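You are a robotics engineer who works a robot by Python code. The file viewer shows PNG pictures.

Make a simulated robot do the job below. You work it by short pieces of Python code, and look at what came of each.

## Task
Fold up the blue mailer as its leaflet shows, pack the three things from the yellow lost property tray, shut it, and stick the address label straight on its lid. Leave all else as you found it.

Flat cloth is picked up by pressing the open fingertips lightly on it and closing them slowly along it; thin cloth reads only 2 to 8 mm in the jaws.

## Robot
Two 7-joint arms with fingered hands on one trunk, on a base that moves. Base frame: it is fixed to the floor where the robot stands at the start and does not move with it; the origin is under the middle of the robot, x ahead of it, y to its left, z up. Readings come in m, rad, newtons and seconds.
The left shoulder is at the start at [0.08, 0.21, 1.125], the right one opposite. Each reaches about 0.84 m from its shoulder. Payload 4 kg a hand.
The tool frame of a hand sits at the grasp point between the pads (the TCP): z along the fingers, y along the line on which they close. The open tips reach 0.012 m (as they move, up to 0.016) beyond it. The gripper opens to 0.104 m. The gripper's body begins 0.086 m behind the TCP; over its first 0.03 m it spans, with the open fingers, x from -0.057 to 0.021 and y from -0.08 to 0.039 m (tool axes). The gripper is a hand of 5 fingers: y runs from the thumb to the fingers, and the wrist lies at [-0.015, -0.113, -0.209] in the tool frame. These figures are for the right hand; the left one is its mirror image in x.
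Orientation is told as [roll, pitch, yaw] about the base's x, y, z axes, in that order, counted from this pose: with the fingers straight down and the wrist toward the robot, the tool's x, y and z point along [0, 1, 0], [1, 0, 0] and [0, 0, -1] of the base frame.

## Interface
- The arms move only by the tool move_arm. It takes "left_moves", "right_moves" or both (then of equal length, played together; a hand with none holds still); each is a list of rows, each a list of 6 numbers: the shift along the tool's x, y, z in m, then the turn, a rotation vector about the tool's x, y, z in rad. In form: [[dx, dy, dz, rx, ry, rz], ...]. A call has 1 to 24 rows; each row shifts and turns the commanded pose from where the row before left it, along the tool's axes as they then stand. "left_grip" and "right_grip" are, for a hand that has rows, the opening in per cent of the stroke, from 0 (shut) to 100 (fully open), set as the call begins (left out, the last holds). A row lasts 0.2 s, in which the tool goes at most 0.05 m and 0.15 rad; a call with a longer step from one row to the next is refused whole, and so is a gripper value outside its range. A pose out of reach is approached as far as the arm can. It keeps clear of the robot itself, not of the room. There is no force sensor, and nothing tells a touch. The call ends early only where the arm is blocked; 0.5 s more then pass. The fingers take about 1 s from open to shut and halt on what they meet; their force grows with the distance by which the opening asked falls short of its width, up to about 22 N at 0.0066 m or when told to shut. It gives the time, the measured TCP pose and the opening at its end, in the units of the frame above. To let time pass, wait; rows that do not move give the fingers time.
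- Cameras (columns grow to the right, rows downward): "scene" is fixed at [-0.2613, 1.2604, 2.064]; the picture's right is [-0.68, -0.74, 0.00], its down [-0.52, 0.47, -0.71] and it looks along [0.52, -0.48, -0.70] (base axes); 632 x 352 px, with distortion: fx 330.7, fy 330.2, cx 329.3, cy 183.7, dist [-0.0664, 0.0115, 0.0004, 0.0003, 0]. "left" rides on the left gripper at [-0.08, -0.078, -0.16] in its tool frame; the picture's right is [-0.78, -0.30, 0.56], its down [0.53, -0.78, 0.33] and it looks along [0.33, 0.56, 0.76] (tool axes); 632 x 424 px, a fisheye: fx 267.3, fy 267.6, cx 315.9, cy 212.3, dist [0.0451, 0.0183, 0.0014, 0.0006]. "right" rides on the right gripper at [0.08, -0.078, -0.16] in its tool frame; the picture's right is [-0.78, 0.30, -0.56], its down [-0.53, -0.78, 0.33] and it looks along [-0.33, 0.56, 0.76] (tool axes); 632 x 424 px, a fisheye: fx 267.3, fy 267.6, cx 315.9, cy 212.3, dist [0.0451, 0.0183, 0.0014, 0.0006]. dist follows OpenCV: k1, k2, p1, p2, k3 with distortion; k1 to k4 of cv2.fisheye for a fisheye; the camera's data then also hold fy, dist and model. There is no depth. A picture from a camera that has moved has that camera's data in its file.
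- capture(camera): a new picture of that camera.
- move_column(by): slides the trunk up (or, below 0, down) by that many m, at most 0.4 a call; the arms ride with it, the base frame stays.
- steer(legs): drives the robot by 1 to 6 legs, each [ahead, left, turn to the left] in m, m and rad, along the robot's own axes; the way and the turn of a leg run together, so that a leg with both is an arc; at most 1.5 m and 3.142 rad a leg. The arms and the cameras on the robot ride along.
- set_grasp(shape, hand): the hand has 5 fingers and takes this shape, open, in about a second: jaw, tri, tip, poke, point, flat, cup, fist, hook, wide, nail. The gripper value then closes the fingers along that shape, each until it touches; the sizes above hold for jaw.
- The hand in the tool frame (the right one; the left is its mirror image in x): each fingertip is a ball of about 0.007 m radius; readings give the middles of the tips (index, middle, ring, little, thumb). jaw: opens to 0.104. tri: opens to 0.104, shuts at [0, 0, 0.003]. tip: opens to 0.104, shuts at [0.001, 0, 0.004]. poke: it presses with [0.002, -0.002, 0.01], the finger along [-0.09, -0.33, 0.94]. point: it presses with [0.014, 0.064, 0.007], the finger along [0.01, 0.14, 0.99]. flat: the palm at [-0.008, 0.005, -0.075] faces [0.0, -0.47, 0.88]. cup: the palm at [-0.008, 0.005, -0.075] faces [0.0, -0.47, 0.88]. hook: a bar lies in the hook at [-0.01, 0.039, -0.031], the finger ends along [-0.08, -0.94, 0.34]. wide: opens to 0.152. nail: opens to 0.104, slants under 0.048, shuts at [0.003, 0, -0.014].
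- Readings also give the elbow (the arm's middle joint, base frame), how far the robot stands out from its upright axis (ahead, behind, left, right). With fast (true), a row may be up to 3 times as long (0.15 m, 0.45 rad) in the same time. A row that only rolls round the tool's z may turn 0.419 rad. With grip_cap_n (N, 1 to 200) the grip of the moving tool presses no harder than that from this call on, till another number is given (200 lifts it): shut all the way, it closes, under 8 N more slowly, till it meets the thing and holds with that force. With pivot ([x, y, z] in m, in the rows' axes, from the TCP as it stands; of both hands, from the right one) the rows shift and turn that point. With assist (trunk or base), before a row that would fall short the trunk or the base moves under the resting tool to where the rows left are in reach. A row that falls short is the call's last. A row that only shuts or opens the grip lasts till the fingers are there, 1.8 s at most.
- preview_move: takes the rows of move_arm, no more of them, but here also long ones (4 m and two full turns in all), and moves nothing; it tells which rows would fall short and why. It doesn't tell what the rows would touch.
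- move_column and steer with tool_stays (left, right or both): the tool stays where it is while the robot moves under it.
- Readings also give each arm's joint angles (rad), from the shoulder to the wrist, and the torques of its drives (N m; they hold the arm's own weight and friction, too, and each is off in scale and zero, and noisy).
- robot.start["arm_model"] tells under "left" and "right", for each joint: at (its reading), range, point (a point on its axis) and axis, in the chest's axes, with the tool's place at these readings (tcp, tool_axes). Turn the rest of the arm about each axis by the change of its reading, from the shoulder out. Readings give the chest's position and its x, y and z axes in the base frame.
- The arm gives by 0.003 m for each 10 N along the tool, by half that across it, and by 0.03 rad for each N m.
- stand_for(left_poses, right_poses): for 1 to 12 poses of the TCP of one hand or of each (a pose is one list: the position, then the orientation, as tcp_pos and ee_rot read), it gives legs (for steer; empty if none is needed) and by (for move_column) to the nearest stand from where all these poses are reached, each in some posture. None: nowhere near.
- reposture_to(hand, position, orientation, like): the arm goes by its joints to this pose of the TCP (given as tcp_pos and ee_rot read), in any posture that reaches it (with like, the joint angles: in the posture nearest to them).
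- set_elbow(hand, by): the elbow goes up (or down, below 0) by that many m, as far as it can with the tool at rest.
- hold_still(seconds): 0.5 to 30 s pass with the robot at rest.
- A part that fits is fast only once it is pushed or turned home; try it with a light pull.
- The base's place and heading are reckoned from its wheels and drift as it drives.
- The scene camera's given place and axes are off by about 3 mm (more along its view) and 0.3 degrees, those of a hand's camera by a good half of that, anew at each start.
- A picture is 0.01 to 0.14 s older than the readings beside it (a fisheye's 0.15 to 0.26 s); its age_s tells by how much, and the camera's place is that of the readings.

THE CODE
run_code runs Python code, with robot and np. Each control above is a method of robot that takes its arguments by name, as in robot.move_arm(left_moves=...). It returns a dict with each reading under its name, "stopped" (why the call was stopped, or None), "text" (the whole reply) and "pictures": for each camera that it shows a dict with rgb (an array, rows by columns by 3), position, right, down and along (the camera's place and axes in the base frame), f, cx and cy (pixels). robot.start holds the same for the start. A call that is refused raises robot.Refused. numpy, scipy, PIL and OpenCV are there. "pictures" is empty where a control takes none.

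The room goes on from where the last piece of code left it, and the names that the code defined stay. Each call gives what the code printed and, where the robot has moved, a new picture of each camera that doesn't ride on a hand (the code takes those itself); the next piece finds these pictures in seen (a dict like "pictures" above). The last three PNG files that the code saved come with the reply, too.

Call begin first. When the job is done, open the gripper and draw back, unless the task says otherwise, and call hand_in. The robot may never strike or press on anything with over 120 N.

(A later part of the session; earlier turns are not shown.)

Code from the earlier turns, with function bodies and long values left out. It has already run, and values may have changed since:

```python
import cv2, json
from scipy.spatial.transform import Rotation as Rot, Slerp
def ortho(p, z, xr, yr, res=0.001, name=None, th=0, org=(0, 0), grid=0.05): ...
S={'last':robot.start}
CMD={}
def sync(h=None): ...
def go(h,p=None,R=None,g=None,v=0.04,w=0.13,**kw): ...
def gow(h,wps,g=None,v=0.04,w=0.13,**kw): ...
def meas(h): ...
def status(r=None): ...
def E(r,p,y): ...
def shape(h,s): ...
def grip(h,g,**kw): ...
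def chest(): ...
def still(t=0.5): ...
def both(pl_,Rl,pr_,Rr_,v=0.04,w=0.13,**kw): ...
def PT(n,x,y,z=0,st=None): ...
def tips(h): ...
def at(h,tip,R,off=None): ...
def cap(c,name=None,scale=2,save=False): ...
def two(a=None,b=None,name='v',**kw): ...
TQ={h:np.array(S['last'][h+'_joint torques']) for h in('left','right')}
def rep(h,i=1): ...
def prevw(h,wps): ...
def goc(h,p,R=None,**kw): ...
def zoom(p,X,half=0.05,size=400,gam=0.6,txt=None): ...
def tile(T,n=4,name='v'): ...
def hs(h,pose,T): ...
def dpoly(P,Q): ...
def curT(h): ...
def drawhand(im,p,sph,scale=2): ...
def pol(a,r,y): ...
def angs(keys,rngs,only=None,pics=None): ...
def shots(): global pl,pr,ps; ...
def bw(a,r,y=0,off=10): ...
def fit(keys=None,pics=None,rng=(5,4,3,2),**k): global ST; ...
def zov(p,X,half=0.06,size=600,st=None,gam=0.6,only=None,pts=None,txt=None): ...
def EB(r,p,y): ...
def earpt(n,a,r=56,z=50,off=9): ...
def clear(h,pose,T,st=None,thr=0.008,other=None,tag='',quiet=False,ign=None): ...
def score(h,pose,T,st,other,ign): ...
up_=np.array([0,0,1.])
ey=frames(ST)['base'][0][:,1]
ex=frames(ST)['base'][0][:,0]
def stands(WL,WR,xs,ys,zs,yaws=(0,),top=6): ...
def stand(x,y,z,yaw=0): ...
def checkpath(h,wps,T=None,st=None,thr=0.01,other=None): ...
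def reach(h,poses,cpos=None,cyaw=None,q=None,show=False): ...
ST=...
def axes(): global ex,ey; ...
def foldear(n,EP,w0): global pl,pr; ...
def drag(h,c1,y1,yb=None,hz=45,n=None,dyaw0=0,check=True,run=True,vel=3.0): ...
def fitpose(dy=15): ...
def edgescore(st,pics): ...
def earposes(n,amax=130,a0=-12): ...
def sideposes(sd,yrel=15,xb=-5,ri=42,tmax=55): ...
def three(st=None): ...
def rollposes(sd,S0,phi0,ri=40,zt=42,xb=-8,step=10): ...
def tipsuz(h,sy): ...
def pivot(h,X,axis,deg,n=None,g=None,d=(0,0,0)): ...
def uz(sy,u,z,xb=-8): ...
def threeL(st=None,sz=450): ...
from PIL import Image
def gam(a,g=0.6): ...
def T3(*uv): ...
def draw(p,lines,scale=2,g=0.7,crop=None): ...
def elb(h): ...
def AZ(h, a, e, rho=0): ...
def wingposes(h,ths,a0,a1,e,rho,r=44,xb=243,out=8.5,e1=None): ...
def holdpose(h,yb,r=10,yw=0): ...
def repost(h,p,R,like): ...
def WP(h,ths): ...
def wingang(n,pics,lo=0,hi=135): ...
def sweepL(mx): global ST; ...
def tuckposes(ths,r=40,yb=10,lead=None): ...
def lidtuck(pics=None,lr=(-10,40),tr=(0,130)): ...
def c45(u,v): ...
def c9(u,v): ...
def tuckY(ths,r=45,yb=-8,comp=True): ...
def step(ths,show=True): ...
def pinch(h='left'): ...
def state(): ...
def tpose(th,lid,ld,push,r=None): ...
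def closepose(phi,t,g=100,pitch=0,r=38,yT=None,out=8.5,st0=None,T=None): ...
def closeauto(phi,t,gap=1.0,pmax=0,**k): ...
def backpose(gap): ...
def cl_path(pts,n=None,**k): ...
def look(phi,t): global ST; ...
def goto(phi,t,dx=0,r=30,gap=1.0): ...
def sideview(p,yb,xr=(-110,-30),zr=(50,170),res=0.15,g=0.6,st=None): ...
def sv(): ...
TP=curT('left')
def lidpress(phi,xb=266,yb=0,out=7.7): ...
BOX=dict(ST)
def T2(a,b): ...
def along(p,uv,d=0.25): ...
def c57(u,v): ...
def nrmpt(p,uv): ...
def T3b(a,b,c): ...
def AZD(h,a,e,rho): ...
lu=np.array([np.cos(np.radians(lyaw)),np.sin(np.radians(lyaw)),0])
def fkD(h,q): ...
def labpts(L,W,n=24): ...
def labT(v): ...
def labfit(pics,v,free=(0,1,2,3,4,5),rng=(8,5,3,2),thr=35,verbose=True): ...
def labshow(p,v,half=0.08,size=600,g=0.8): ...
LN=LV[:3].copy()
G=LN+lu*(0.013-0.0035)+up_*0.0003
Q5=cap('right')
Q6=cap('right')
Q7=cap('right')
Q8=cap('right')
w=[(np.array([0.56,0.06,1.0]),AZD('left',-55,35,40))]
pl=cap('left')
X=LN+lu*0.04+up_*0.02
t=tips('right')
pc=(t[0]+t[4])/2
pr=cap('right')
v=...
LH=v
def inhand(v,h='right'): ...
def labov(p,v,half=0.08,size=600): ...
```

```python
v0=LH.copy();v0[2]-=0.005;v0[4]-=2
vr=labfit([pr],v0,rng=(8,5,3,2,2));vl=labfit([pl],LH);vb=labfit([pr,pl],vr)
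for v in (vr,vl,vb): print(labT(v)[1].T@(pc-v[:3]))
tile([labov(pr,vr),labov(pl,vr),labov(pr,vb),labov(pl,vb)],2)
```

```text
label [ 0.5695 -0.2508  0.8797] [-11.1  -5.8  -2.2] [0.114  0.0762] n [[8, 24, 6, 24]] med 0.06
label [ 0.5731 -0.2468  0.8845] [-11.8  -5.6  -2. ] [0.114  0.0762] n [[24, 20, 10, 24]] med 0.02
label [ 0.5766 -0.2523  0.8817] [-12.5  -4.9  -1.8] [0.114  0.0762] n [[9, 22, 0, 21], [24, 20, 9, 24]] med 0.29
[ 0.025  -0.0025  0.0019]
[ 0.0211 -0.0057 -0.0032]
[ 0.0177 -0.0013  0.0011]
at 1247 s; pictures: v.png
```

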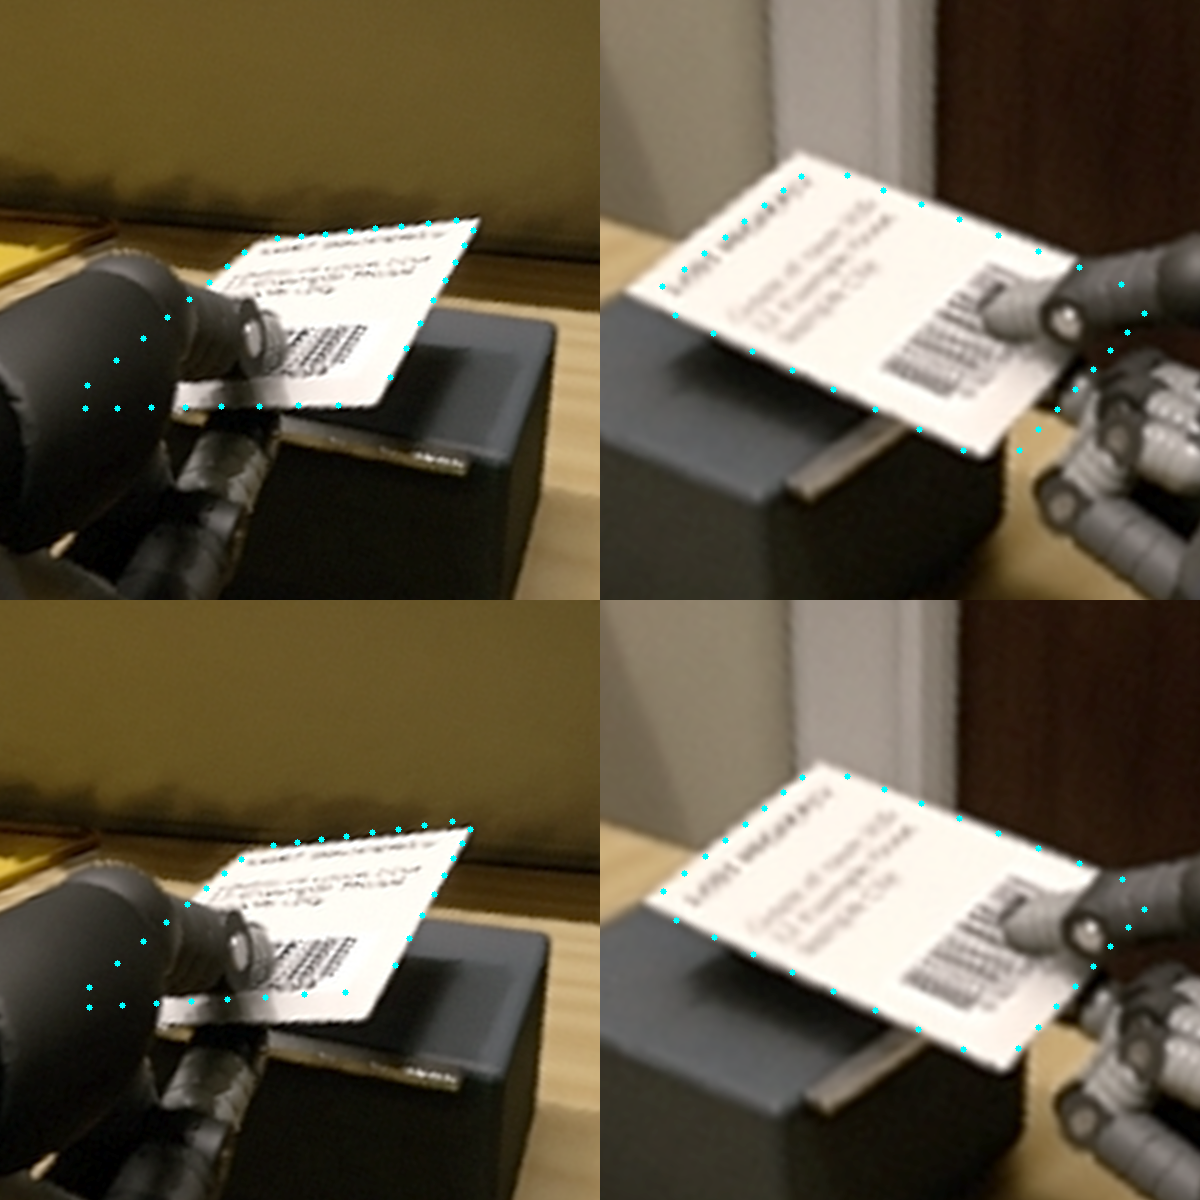

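```python
vh=vr.copy();vh[3:6]=(vr[3:6]+vl[3:6])/2;Rh=labT(vh)[1];vh[:3]=pc-Rh@np.array([0.021,-0.002,0]);LT,LR=inhand(vh);TIPR=curT('right');print(LT,LR)
ST.update(BOX);ST.update(lid=90.5,B=89.5);axes();ZL=0.857
def handfor(tilt,lift=0.0,extra=0.0,yb=-19.4,xfar=58.0):
    # label's far edge at xfar on the lid, near end raised by tilt; hand pitched 'extra' more about the pinch
    Rb=Rot.from_euler('z',ST['yaw'],degrees=True).as_matrix();Rlab=Rb@Rot.from_euler('y',tilt,degrees=True).as_matrix()
    F_=PT('base',xfar,yb,0);F_[2]=ZL+lift;N_=F_-Rlab[:,0]*0.114
    R=Rlab@LR.T;p=N_-R@LT
    X=N_+Rlab@np.array([0.021,-0.002,0]);Q=Rot.from_rotvec(Rb[:,1]*np.radians(extra)).as_matrix()
    return X+Q@(p-X),Q@R
for tilt,extra in ((25,0),(20,0),(16,0),(16,8),(12,12),(12,20),(10,22),(9,30)):
    P=handfor(tilt,0,extra);clear('right',P,TIPR,ST,thr=0.012,tag=(tilt,extra,round(np.degrees(np.arcsin(-P[1][2,2])))))
WRr=[handfor(20,0.04),handfor(20),handfor(11,0,20)]
def pin(x=48,yb=-19.4,z=0.0,yw=-70): X=PT('base',x,yb,0);X[2]=ZL+0.0065+z;return at('left',X,EB(0,0,yw),TP[0])
qr=np.array(S['last']['right_joint angles']);res=[]
for cx in (0.03,0.07,0.11):
  for cy in (0.65,0.72,0.8):
    for cw in (-8,-16,-24):
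      for cz in (1.13,1.2):
        res.append((reach('right',WRr,[cx,cy,cz],cw,q=qr),reach('left',[pin()],[cx,cy,cz],cw),cx,cy,cz,cw))
for r in sorted(res,key=lambda r:-min(r[:2]))[:8]: print(np.array(r))
for P in WRr[1:]: clear('left',pin(),TP,ST,thr=0.0,other=hs('right',P,TIPR))
```

```text
[-0.0005  0.002  -0.0178] [[-0.0306 -0.981  -0.1917]
 [-0.1063  0.1939 -0.9753]
 [ 0.9939 -0.0095 -0.1102]]
(25, 0, 31) 
(20, 0, 26) F-mid1:11
(16, 0, 22) F-mid1:2 lid-mid1:4 tuck-mid1:4
(16, 8, 30) F-mid1:9 lid-mid1:11 tuck-mid1:11
(12, 12, 30) F-mid1:3 lid-mid1:6 tuck-mid1:6
(12, 20, 38) F-mid1:10 lid-idxT:9
(10, 22, 38) F-mid1:7 lid-idxT:6 tuck-mid1:10
(9, 30, 45) F-mid1:11 lid-idxT:5
[  0.69   0.68   0.11   0.8    1.2  -24.  ]
[  0.64   0.78   0.07   0.72   1.2  -24.  ]
[  0.63   0.74   0.03   0.65   1.2  -24.  ]
[  0.63   0.77   0.11   0.8    1.13 -24.  ]
[  0.6    0.6    0.03   0.72   1.13 -24.  ]
[  0.6    0.9    0.11   0.72   1.2  -24.  ]
[  0.58   0.82   0.07   0.65   1.2  -24.  ]
[  0.58   0.78   0.07   0.72   1.13 -24.  ]
 lid-idxT:0
 lid-idxT:0 other:wrist-cam:13
at 1247 s; pictures: none, as the robot has not moved
```

```python
c,C=chest()
Rlev=Rot.from_euler('z',-4,degrees=True).as_matrix()@Rot.from_euler('y',8,degrees=True).as_matrix()@LR.T
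go('right',CMD['right'][0]+up_*0.03,v=0.01)
both(c+C@[0.42,0.28,-0.12],E(0,-15,-25),np.array([0.53,-0.23,0.93]),Rlev,v=0.02,w=0.08)
stand(0.08,0.72,1.2,-24);status();print(elb('right'),elb('left'),curT('right')[[0,4]])
shots();ST.update(BOX);ST.update(lid=90.5,B=89.5);two()
```

```text
chest [0.0767 0.7378 1.1982] -24.2
  L [0.5773 0.8202 1.0796] rpy [  0.  -14.7 -45.2] err [0. 0. 0.] 0.0 jaw 0.0809 q [ 1.57  1.24 -1.1   2.16  1.43 -1.23  0.12]
  R [0.4983 0.3371 1.0015] rpy [-36.2  72.  117.5] err [0. 0. 0.] 0.0 tip 0.0 q [ 0.95  1.23 -1.47  1.98  0.78 -1.31 -2.02]
[0.0998 0.2352 1.0953] [0.3328 1.1623 1.0936] [[ 0.0018  0.003   0.0034]
 [ 0.0011 -0.0049  0.0018]]
at 1258 s; pictures: scene, v.png
```

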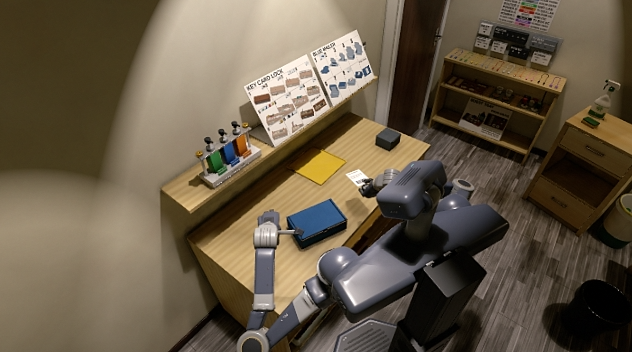

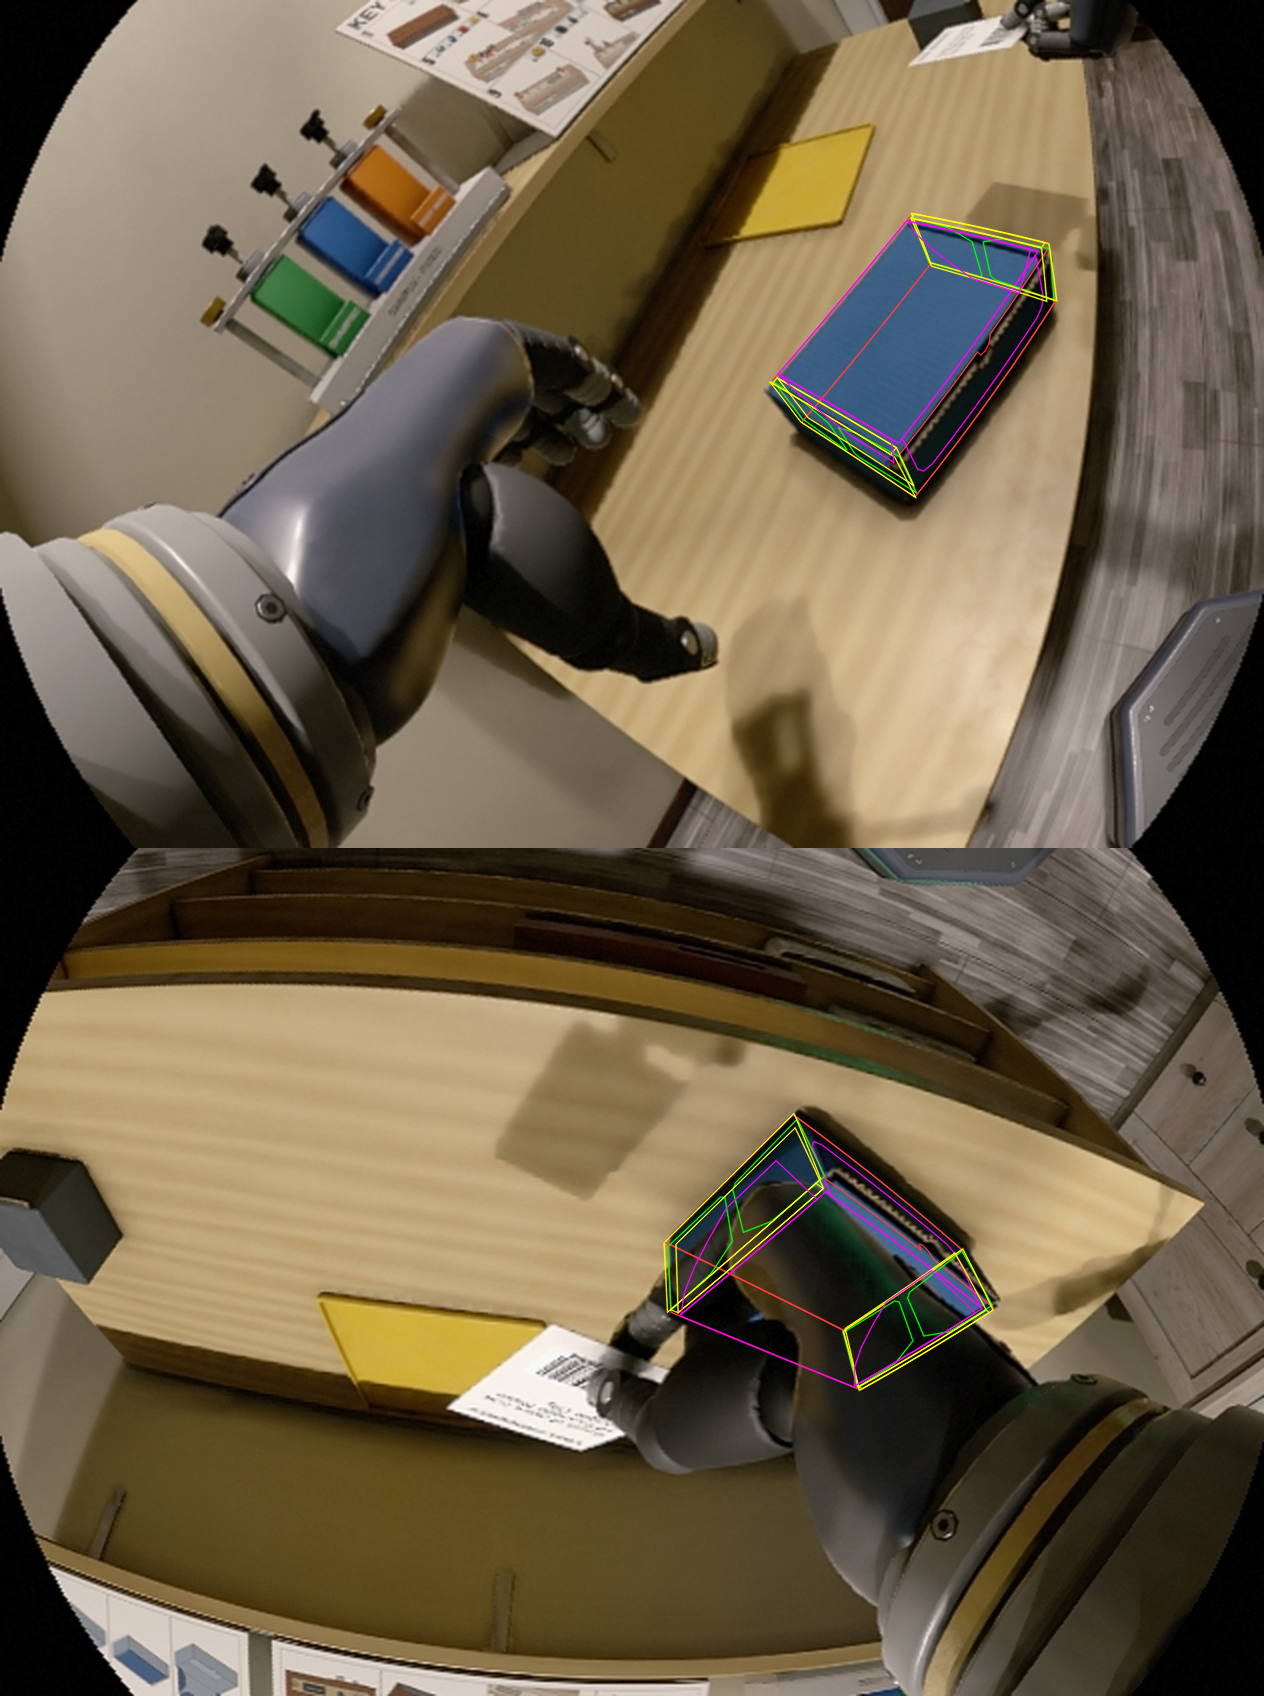

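```python
fit(['x','y','yaw'],[pl],rng=(10,7,5,3,2));axes()
grip('left',100);shape('left','point');shape('left','poke');TP=curT('left');print(TP[0])
HL=pin(55,35,0.05,-80);HR=handfor(18,0.022)
wr=[(HR[0]+up_*0.06-ex*0.04,HR[1]),HR]
prevw('right',wr+[handfor(18),handfor(13,0,14)]);prevw('left',[HL,pin(yw=-80)]);checkpath('right',wr,thr=0.02)
gow('right',wr[:1],v=0.025,w=0.08);goc('right',*HR,v=0.015);checkpath('left',[HL],thr=0.02);goc('left',*HL);status()
def labnow(h='right'):
    p,Q=meas(h);return np.r_[p+Q@LT,Rot.from_matrix(Q@LR).as_euler('xyz',degrees=True),0.114,0.0762]
def labrel(v,st=None):
    st=st or ST;t,R=labT(v);O=PT('base',0,0,0,st);Rb=Rot.from_euler('z',st['yaw'],degrees=True).as_matrix()
    C_=np.array([[0,.0381,0],[0,-.0381,0],[.114,-.0381,0],[.114,.0381,0]])@R.T+t;B_=(C_-O)@Rb;B_[:,2]=C_[:,2]-ZL
    print('corners',(B_*1000).round(1).tolist(),'rpy',Rot.from_matrix(Rb.T@R).as_euler('xyz',degrees=True).round(1));return B_
shots();fit(['x','y','yaw'],[pl]);axes();va=labfit([pl],labnow());labrel(va);vb=labfit([pr],labnow(),rng=(6,4,3,2));labrel(vb);labrel(labnow())
tile([zov(pl,PT('base',0,-20,75),0.13,620,pts=va[:3]+labpts(.114,.0762,6)[0]@labT(va)[1].T),zov(pr,PT('base',0,-20,75),0.13,620,pts=vb[:3]+labpts(.114,.0762,6)[0]@labT(vb)[1].T)],2)
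```

```text
edge {'x': 0.6136, 'y': 0.5452, 'yaw': -23.4} n 298 med 0.47
[0.0004 0.0066 0.0041]
right every row is in reach
left every row is in reach
right path {}
left path {}
  L [0.6807 0.5612 0.9187] rpy [  -0.2    0.  -103.1] err [ 0.9 -0.7  1.1] 0.3 poke 0.0001 q [ 0.35  1.29 -1.22  0.78  1.69 -1.27 -1.08]
  R [0.5743 0.5411 0.9089] rpy [-22.3  63.5 131.8] err [-0.5  1.3  0.3] 0.5 tip 0.0 q [ 0.19  1.14 -1.49  1.57  0.66 -1.41 -1.66]
edge {'x': 0.6155, 'y': 0.5464, 'yaw': -22.7} n 151 med 0.43
label [0.561  0.5497 0.9158] [  0.6  17.3 -23.3] [0.114  0.0762] n [[22, 22, 8, 23]] med 0.04
corners [[-51.0, 20.1, 59.1], [-52.0, -56.1, 58.4], [56.8, -57.2, 24.5], [57.8, 19.0, 25.2]] rpy [ 0.6 17.3 -0.6]
label [0.5589 0.5476 0.9109] [  0.5  17.1 -23.5] [0.114  0.0762] n [[8, 24, 6, 24]] med 0.06
corners [[-52.0, 17.4, 54.3], [-53.3, -58.8, 53.6], [55.7, -60.4, 20.1], [57.0, 15.8, 20.8]] rpy [ 0.5 17.1 -0.8]
corners [[-52.9, 18.4, 57.5], [-52.9, -57.8, 57.6], [55.4, -58.0, 22.1], [55.5, 18.2, 22.0]] rpy [-0.1 18.2 -0.1]
at 1274 s; pictures: scene, v.png
```

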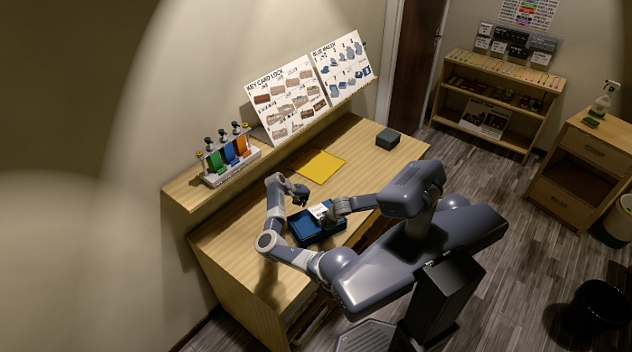

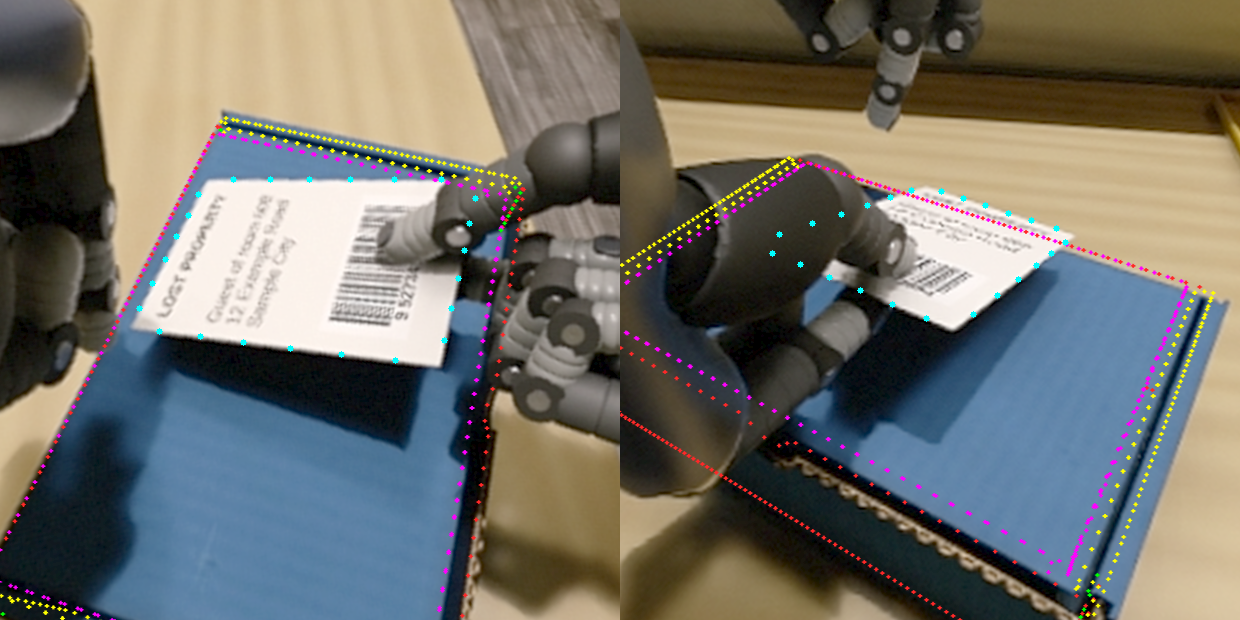

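```python
def topview(p,z=0.858,g=0.6,res=0.0005,xr=(-0.10,0.10),yr=(-0.14,0.14)):
    return gam(ortho(p,z,xr,yr,res,th=np.radians(ST['yaw']),org=(ST['x'],ST['y']),grid=0.02),g)
Image.fromarray(np.vstack([topview(pl,res=0.0003),topview(pr,res=0.0003)])).save('v.png')
```

```text
at 1274 s; pictures: v.png
```

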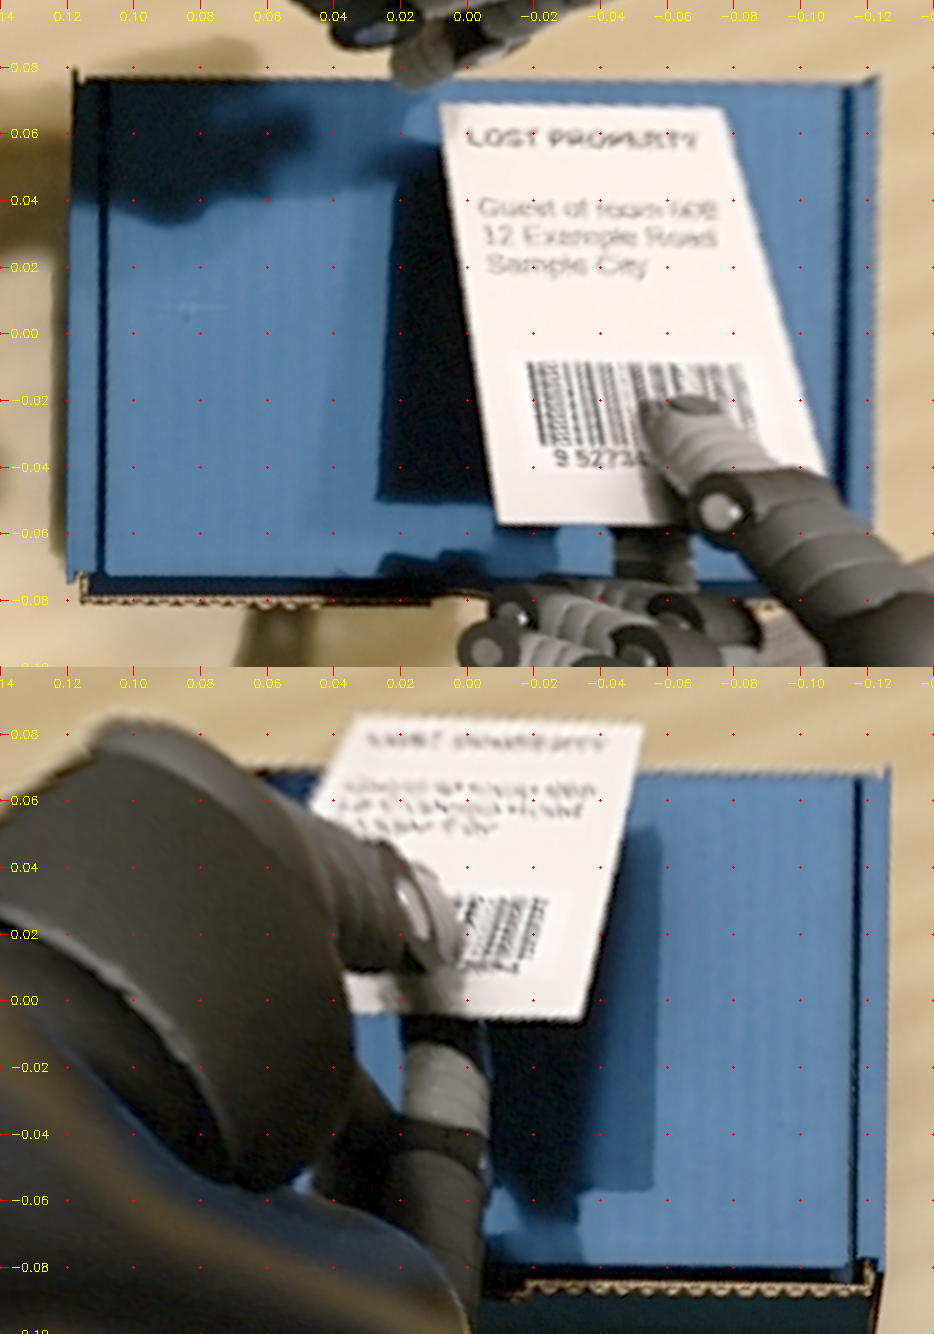

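```python
ST['x']+=-0.0023*ey[0];ST['y']+=-0.0023*ey[1];ST['yaw']=-23.3;axes();BOX2=dict(ST)
HR=handfor(18,0.002,yb=-20,xfar=58);sync('right');goc('right',*HR,v=0.004);shots()
va=labfit([pl],labnow());labrel(va);labrel(labnow())
Image.fromarray(np.vstack([topview(pl,res=0.0003),cv2.resize(zoom(pl,PT('base',20,-20,75),0.07,600,0.6),(934,934))[130:800]])).save('v.png')
```

```text
label [0.5615 0.5475 0.8952] [  0.8  16.9 -23.5] [0.114  0.0762] n [[24, 23, 9, 24]] med 0.02
corners [[-49.7, 20.0, 38.8], [-50.3, -56.2, 37.7], [58.8, -56.5, 4.6], [59.4, 19.7, 5.6]] rpy [ 0.8 16.9 -0.2]
corners [[-51.1, 17.7, 38.0], [-51.4, -58.5, 37.7], [57.0, -58.7, 2.5], [57.3, 17.5, 2.7]] rpy [ 0.2 18.  -0.1]
at 1278 s; pictures: scene, v.png
```

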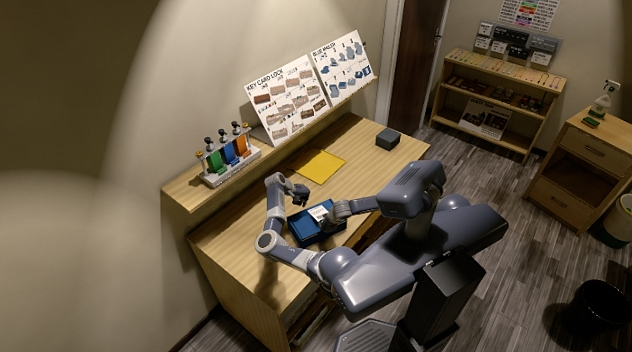

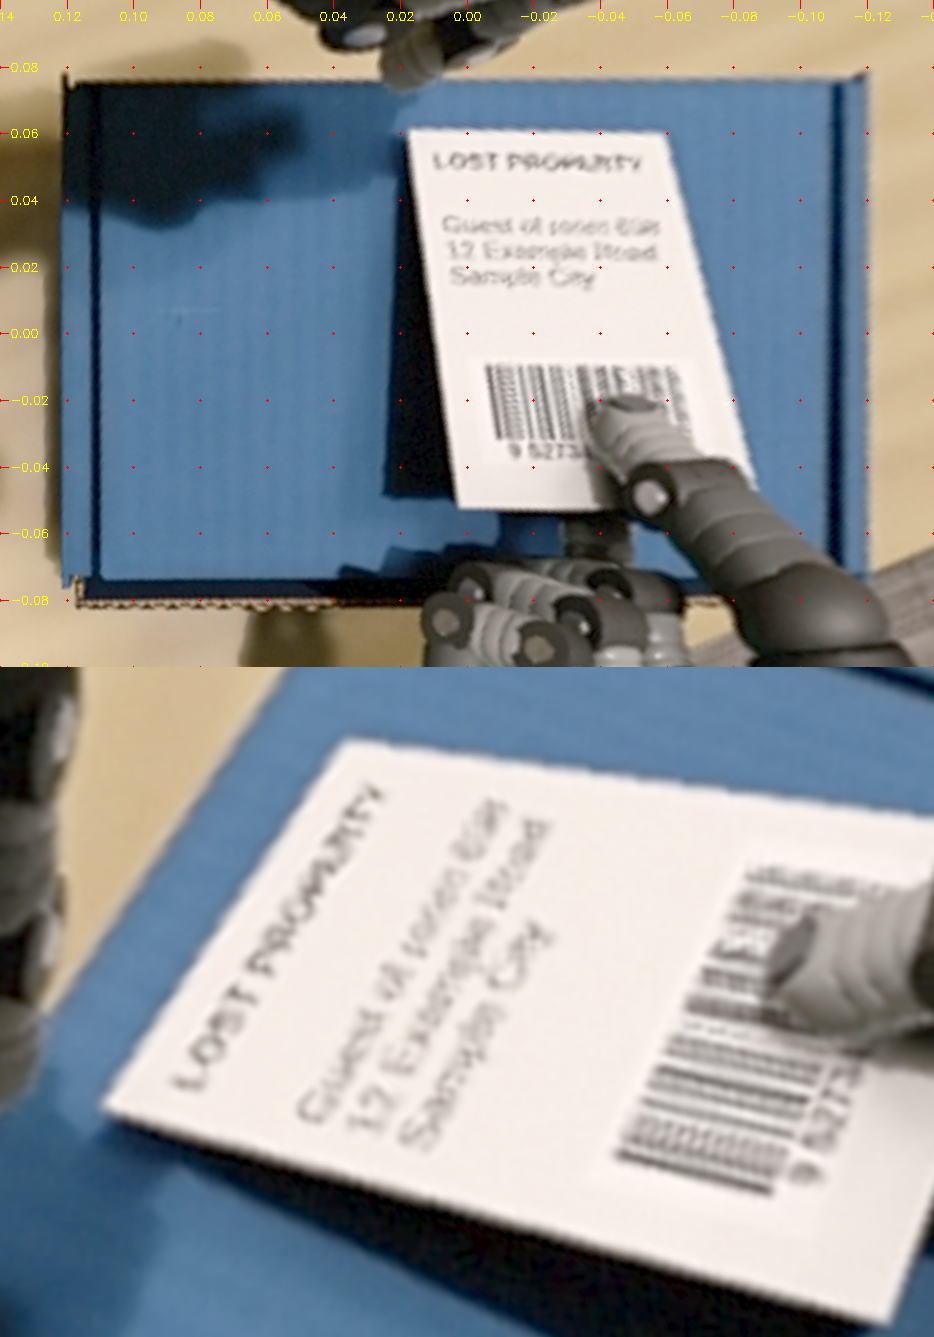

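```python
def hf(t,l,e): return handfor(t,l,e,yb=-20,xfar=56)
for a in ((18,-0.001,0),(16,-0.001,7),(13,-0.001,14)): clear('right',hf(*a),TIPR,ST,thr=0.015,tag=a)
gow('right',[hf(18,0.001,0),hf(18,-0.001,0),hf(16,-0.001,7),hf(13,-0.001,14)],v=0.002,w=0.03);shots();status();print(curT('right')[[0,4]])
v=va.copy();t=tips('right');pc=(t[0]+t[4])/2;v[4]=13;v[:3]=pc-labT(v)[1]@np.array([0.021,-0.002,0])
va=labfit([pl],v);labrel(va)
Image.fromarray(np.vstack([topview(pl,res=0.0003),cv2.resize(zoom(pl,PT('base',-30,-20,75),0.08,600,0.6),(934,934))[130:800]])).save('v.png')
```

```text
(18, -0.001, 0) F-mid1:5 lid-mid1:8 tuck-mid1:8
(16, -0.001, 7) F-mid1:7 lid-mid1:10 tuck-mid1:10
(13, -0.001, 14) F-mid1:6 lid-idxT:10 tuck-mid1:10
  L [0.6808 0.5611 0.9189] rpy [  -0.2    0.  -103.1] err [ 0.9 -0.8  1.3] 0.3 poke 0.0001 q [ 0.35  1.3  -1.22  0.78  1.69 -1.27 -1.08]
  R [0.5726 0.5394 0.8783] rpy [-16.7  55.3 136.1] err [ 0.7 -0.4  0.1] 0.5 tip 0.0 q [ 0.18  1.12 -1.46  1.47  0.81 -1.39 -1.74]
[[ 0.0018  0.003   0.0034]
 [ 0.0011 -0.0049  0.0018]]
label [0.5579 0.5497 0.8834] [ -0.   12.5 -24.1] [0.114  0.0762] n [[24, 21, 8, 24]] med 0.03
corners [[-53.7, 20.7, 26.4], [-54.7, -55.5, 26.4], [56.6, -57.1, 1.8], [57.6, 19.1, 1.7]] rpy [-0.  12.5 -0.8]
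at 1281 s; pictures: scene, v.png
```

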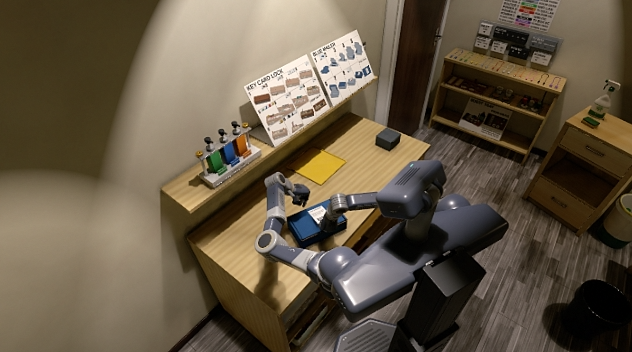

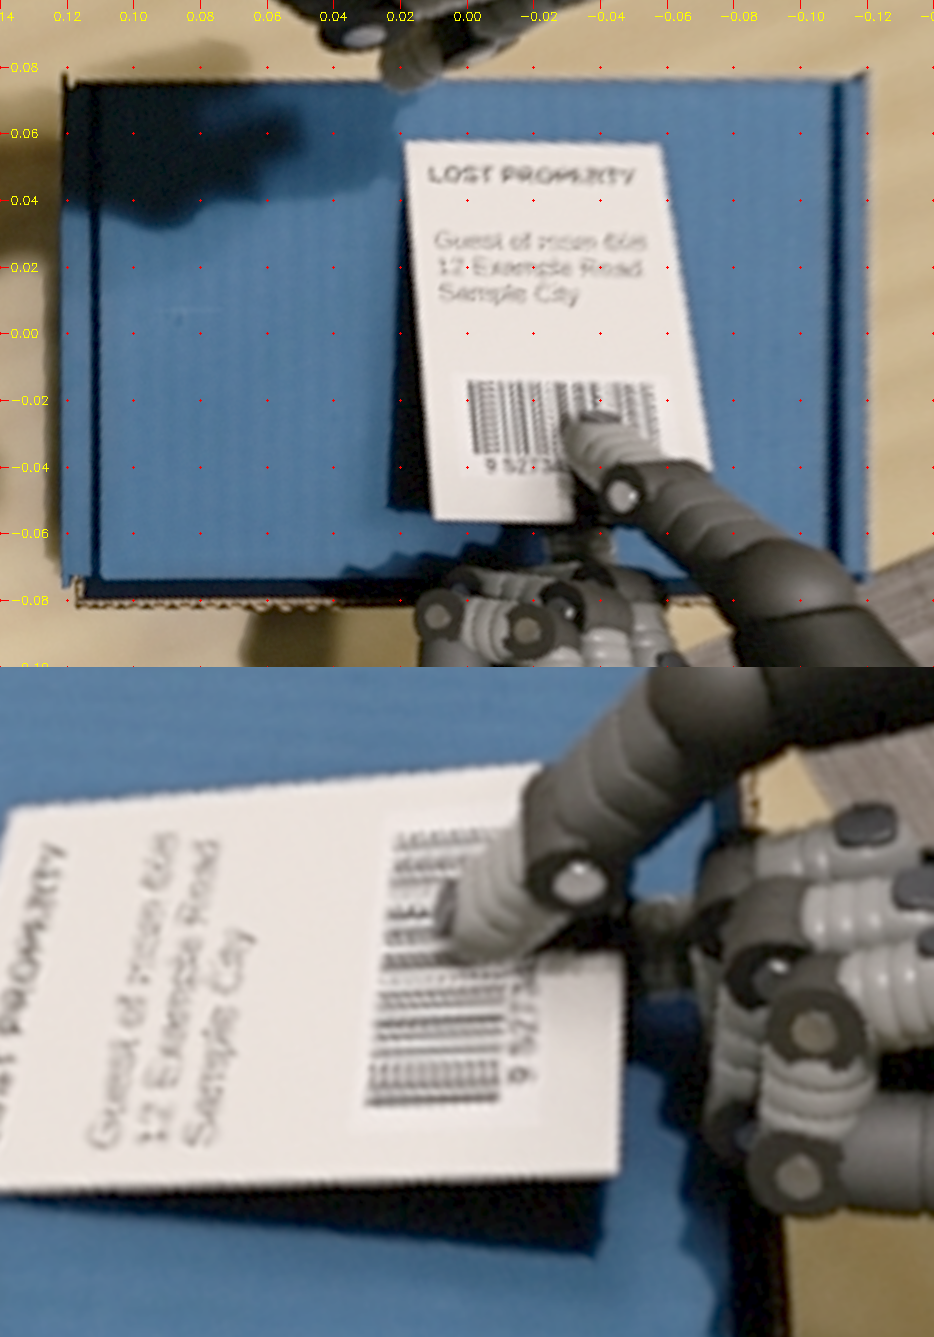

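```python
pivot('right',PT('base',0,-19,85),up_,1.1,n=3);shots();va=labfit([pl],va);labrel(va)
Pn=pin(47,-19,0.012,-80);checkpath('left',[pin(47,-19,0.035,-80),Pn],thr=0.02)
go('left',*pin(47,-19,0.035,-80),v=0.015);goc('left',*Pn,v=0.008);TQ['left']=np.array(S['last']['left_joint torques'])
go('left',*pin(47,-19,-0.0015,-80),v=0.002);rep('left',0);shots()
tile([zoom(pl,PT('base',0,-20,75),0.09,620,0.6),zoom(pr,PT('base',0,-20,75),0.09,620,0.6)],2)
```

```text
label [0.5573 0.5488 0.8821] [ -0.1  11.9 -23.6] [0.114  0.0762] n [[24, 21, 7, 24]] med 0.01
corners [[-54.2, 19.6, 25.1], [-54.6, -56.6, 25.1], [56.9, -57.3, 1.5], [57.3, 18.9, 1.5]] rpy [-0.1 11.9 -0.3]
left path {'lid': ('idxT', 12, 4)}
l cmd [0.6521 0.5146 0.8661] err [-0.3 -2.4  4.6] tipz [867.4 918.4 925.5 932.5 912.3] F [-1.5 -0.8  6.7]
at 1287 s; pictures: scene, v.png
```

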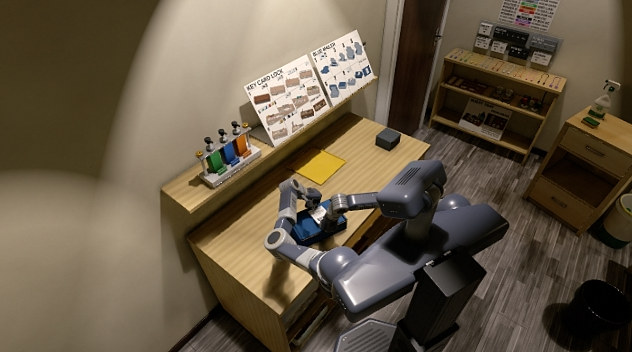

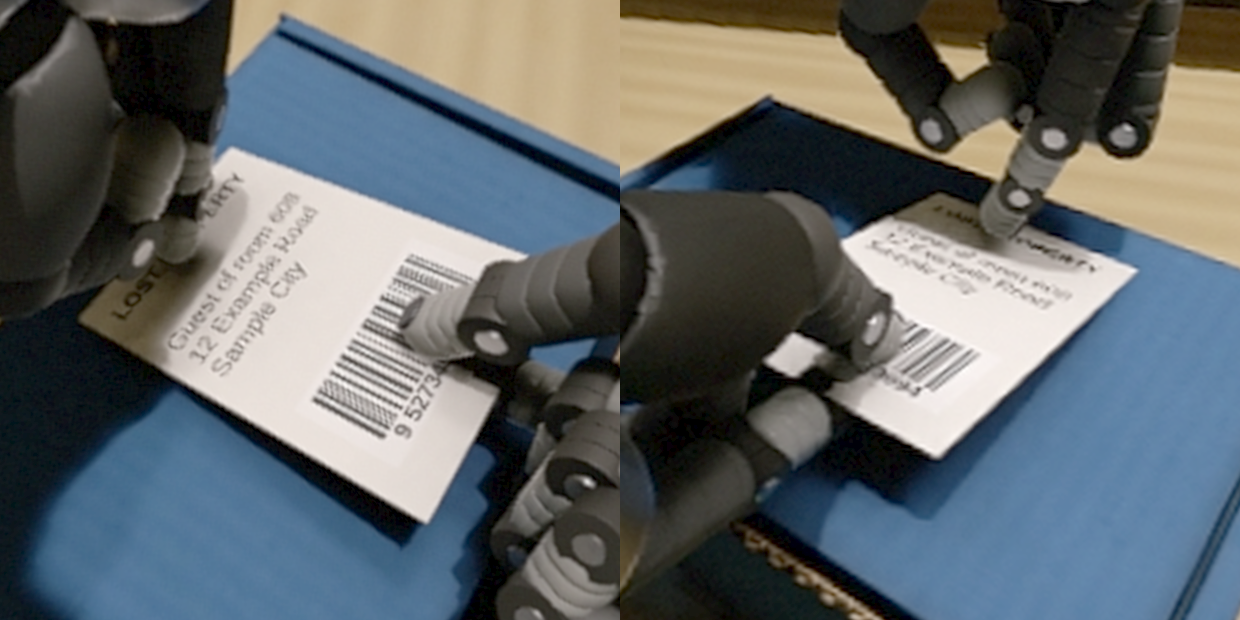

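```python
grip('right',9);print(curT('right')[[0,4]],tips('right')[0]);p1=cap('left')
go('right',CMD['right'][0]-ex*0.012,v=0.002);p2=cap('left')
go('right',CMD['right'][0]-ex*0.016+up_*0.001,v=0.002);p3=cap('left')
go('right',CMD['right'][0]-ex*0.03+up_*0.012,v=0.008);rep('left',0);shots()
tile([zoom(p,PT('base',-10,-20,75),0.09,620,0.6) for p in (p1,p2,p3,pl)],2)
```

```text
[[ 0.0015  0.0088  0.0026]
 [ 0.0008 -0.0096  0.0017]] [0.5694 0.5391 0.8678]
l cmd [0.6521 0.5146 0.8661] err [ 1.5 -0.6  1.1] tipz [865.6 914.9 922.1 929.1 908.8] F [0.1 1.1 2.1]
at 1295 s; pictures: scene, v.png
```

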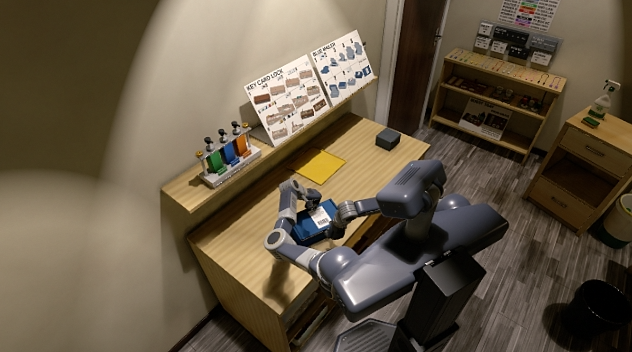

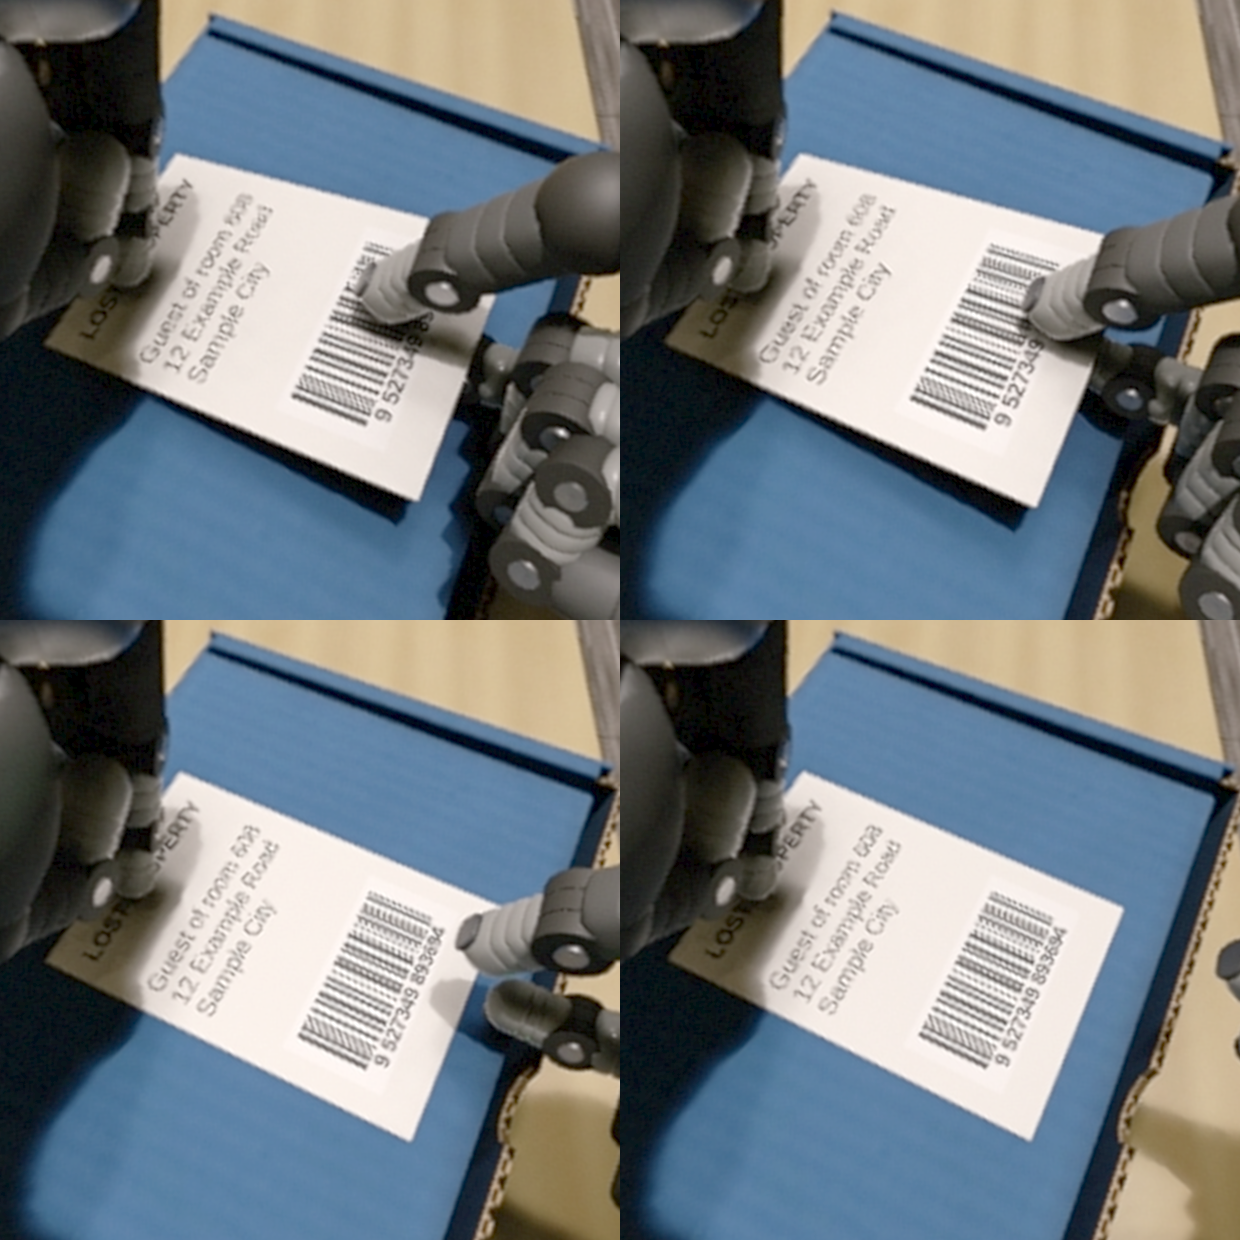

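```python
go('right',CMD['right'][0]-ex*0.03-ey*0.10+up_*0.01,v=0.02);sync('right')
go('left',*pin(47,-19,0.012,-80),v=0.004);sync('left');goc('left',*pin(70,20,0.06,-80),v=0.02);shots()
v=np.array([*PT('base',-57,-19,0)[:2],0.857,0,0,ST['yaw'],0.114,0.0762]);va=labfit([pl],v);labrel(va)
Image.fromarray(np.vstack([topview(pl,res=0.0003),topview(pr,res=0.0003)])).save('v.png')
```

```text
label [0.5538 0.5515 0.8528] [ -0.2  -2.1 -23.6] [0.114  0.0762] n [[24, 24, 24, 24]] med 0.06
corners [[-58.5, 20.7, -4.3], [-58.9, -55.5, -4.0], [55.0, -56.1, 0.2], [55.5, 20.1, -0.1]] rpy [-0.2 -2.1 -0.3]
at 1301 s; pictures: scene, v.png
```

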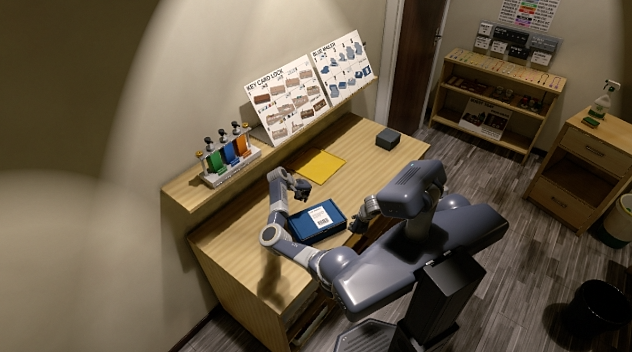

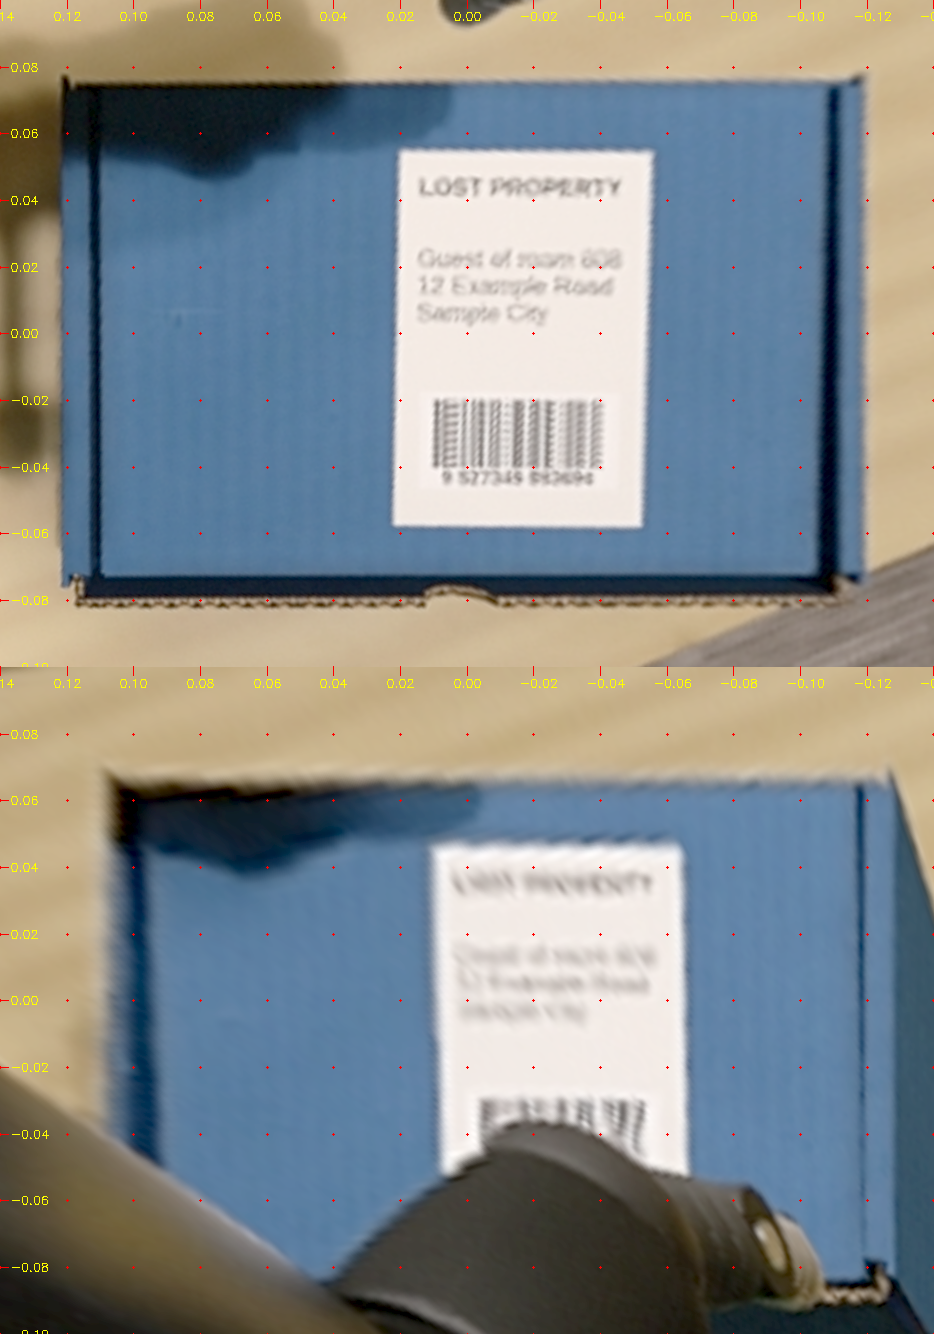

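```python
def zl(x): return -0.0002-(55-x)*0.037/1000
for x,y in ((-2,-18),(42,8),(42,-44),(-45,-44),(-45,8),(-2,-18)):
    go('left',*pin(x,y,zl(x)+0.015,-80),v=0.02);sync('left');go('left',*pin(x,y,zl(x)+0.008,-80),v=0.005);TQ['left']=np.array(S['last']['left_joint torques'])
    go('left',*pin(x,y,zl(x)-0.006,-80),v=0.003);still(0.8);rep('left',0)
    go('left',*pin(x,y,zl(x)+0.015,-80),v=0.006)
sync('left');goc('left',*pin(70,20,0.06,-80),v=0.02);shots();va=labfit([pl],va);labrel(va)
Image.fromarray(topview(pl,res=0.0003)).save('v.png')
```

```text
l cmd [0.6075 0.5349 0.8593] err [0.3 0.  5. ] tipz [860.4 912.  919.3 926.4 905.9] F [-2.4 -1.2  7.3]
l cmd [0.6582 0.5414 0.8609] err [-1.1 -0.6  4.6] tipz [864.3 913.2 920.4 927.4 907.1] F [-1.2 -1.7  5. ]
l cmd [0.6376 0.4936 0.8609] err [ 1.  -0.7  4. ] tipz [861.9 912.6 919.9 927.  906.4] F [ 0.2 -1.7  6.9]
l cmd [0.5577 0.528  0.8577] err [-2.4 -2.8  6. ] tipz [860.6 911.3 918.5 925.4 905.3] F [-2.  -1.3  9.6]
l cmd [0.5783 0.5758 0.8577] err [ 1.9 -0.9  5.1] tipz [860.4 910.5 917.7 924.7 904.4] F [-0.5 -1.6  7.3]
l cmd [0.6075 0.5349 0.8593] err [-0.4 -1.7  5.5] tipz [862.4 912.5 919.7 926.7 906.4] F [-0.9 -2.2  8. ]
label [0.5546 0.5526 0.8528] [ -0.   -1.9 -23.6] [0.114  0.0762] n [[24, 24, 24, 24]] med 0.04
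corners [[-58.2, 22.0, -4.2], [-58.5, -54.2, -4.2], [55.4, -54.7, -0.4], [55.8, 21.5, -0.5]] rpy [-0.  -1.9 -0.3]
at 1336 s; pictures: scene, v.png
```

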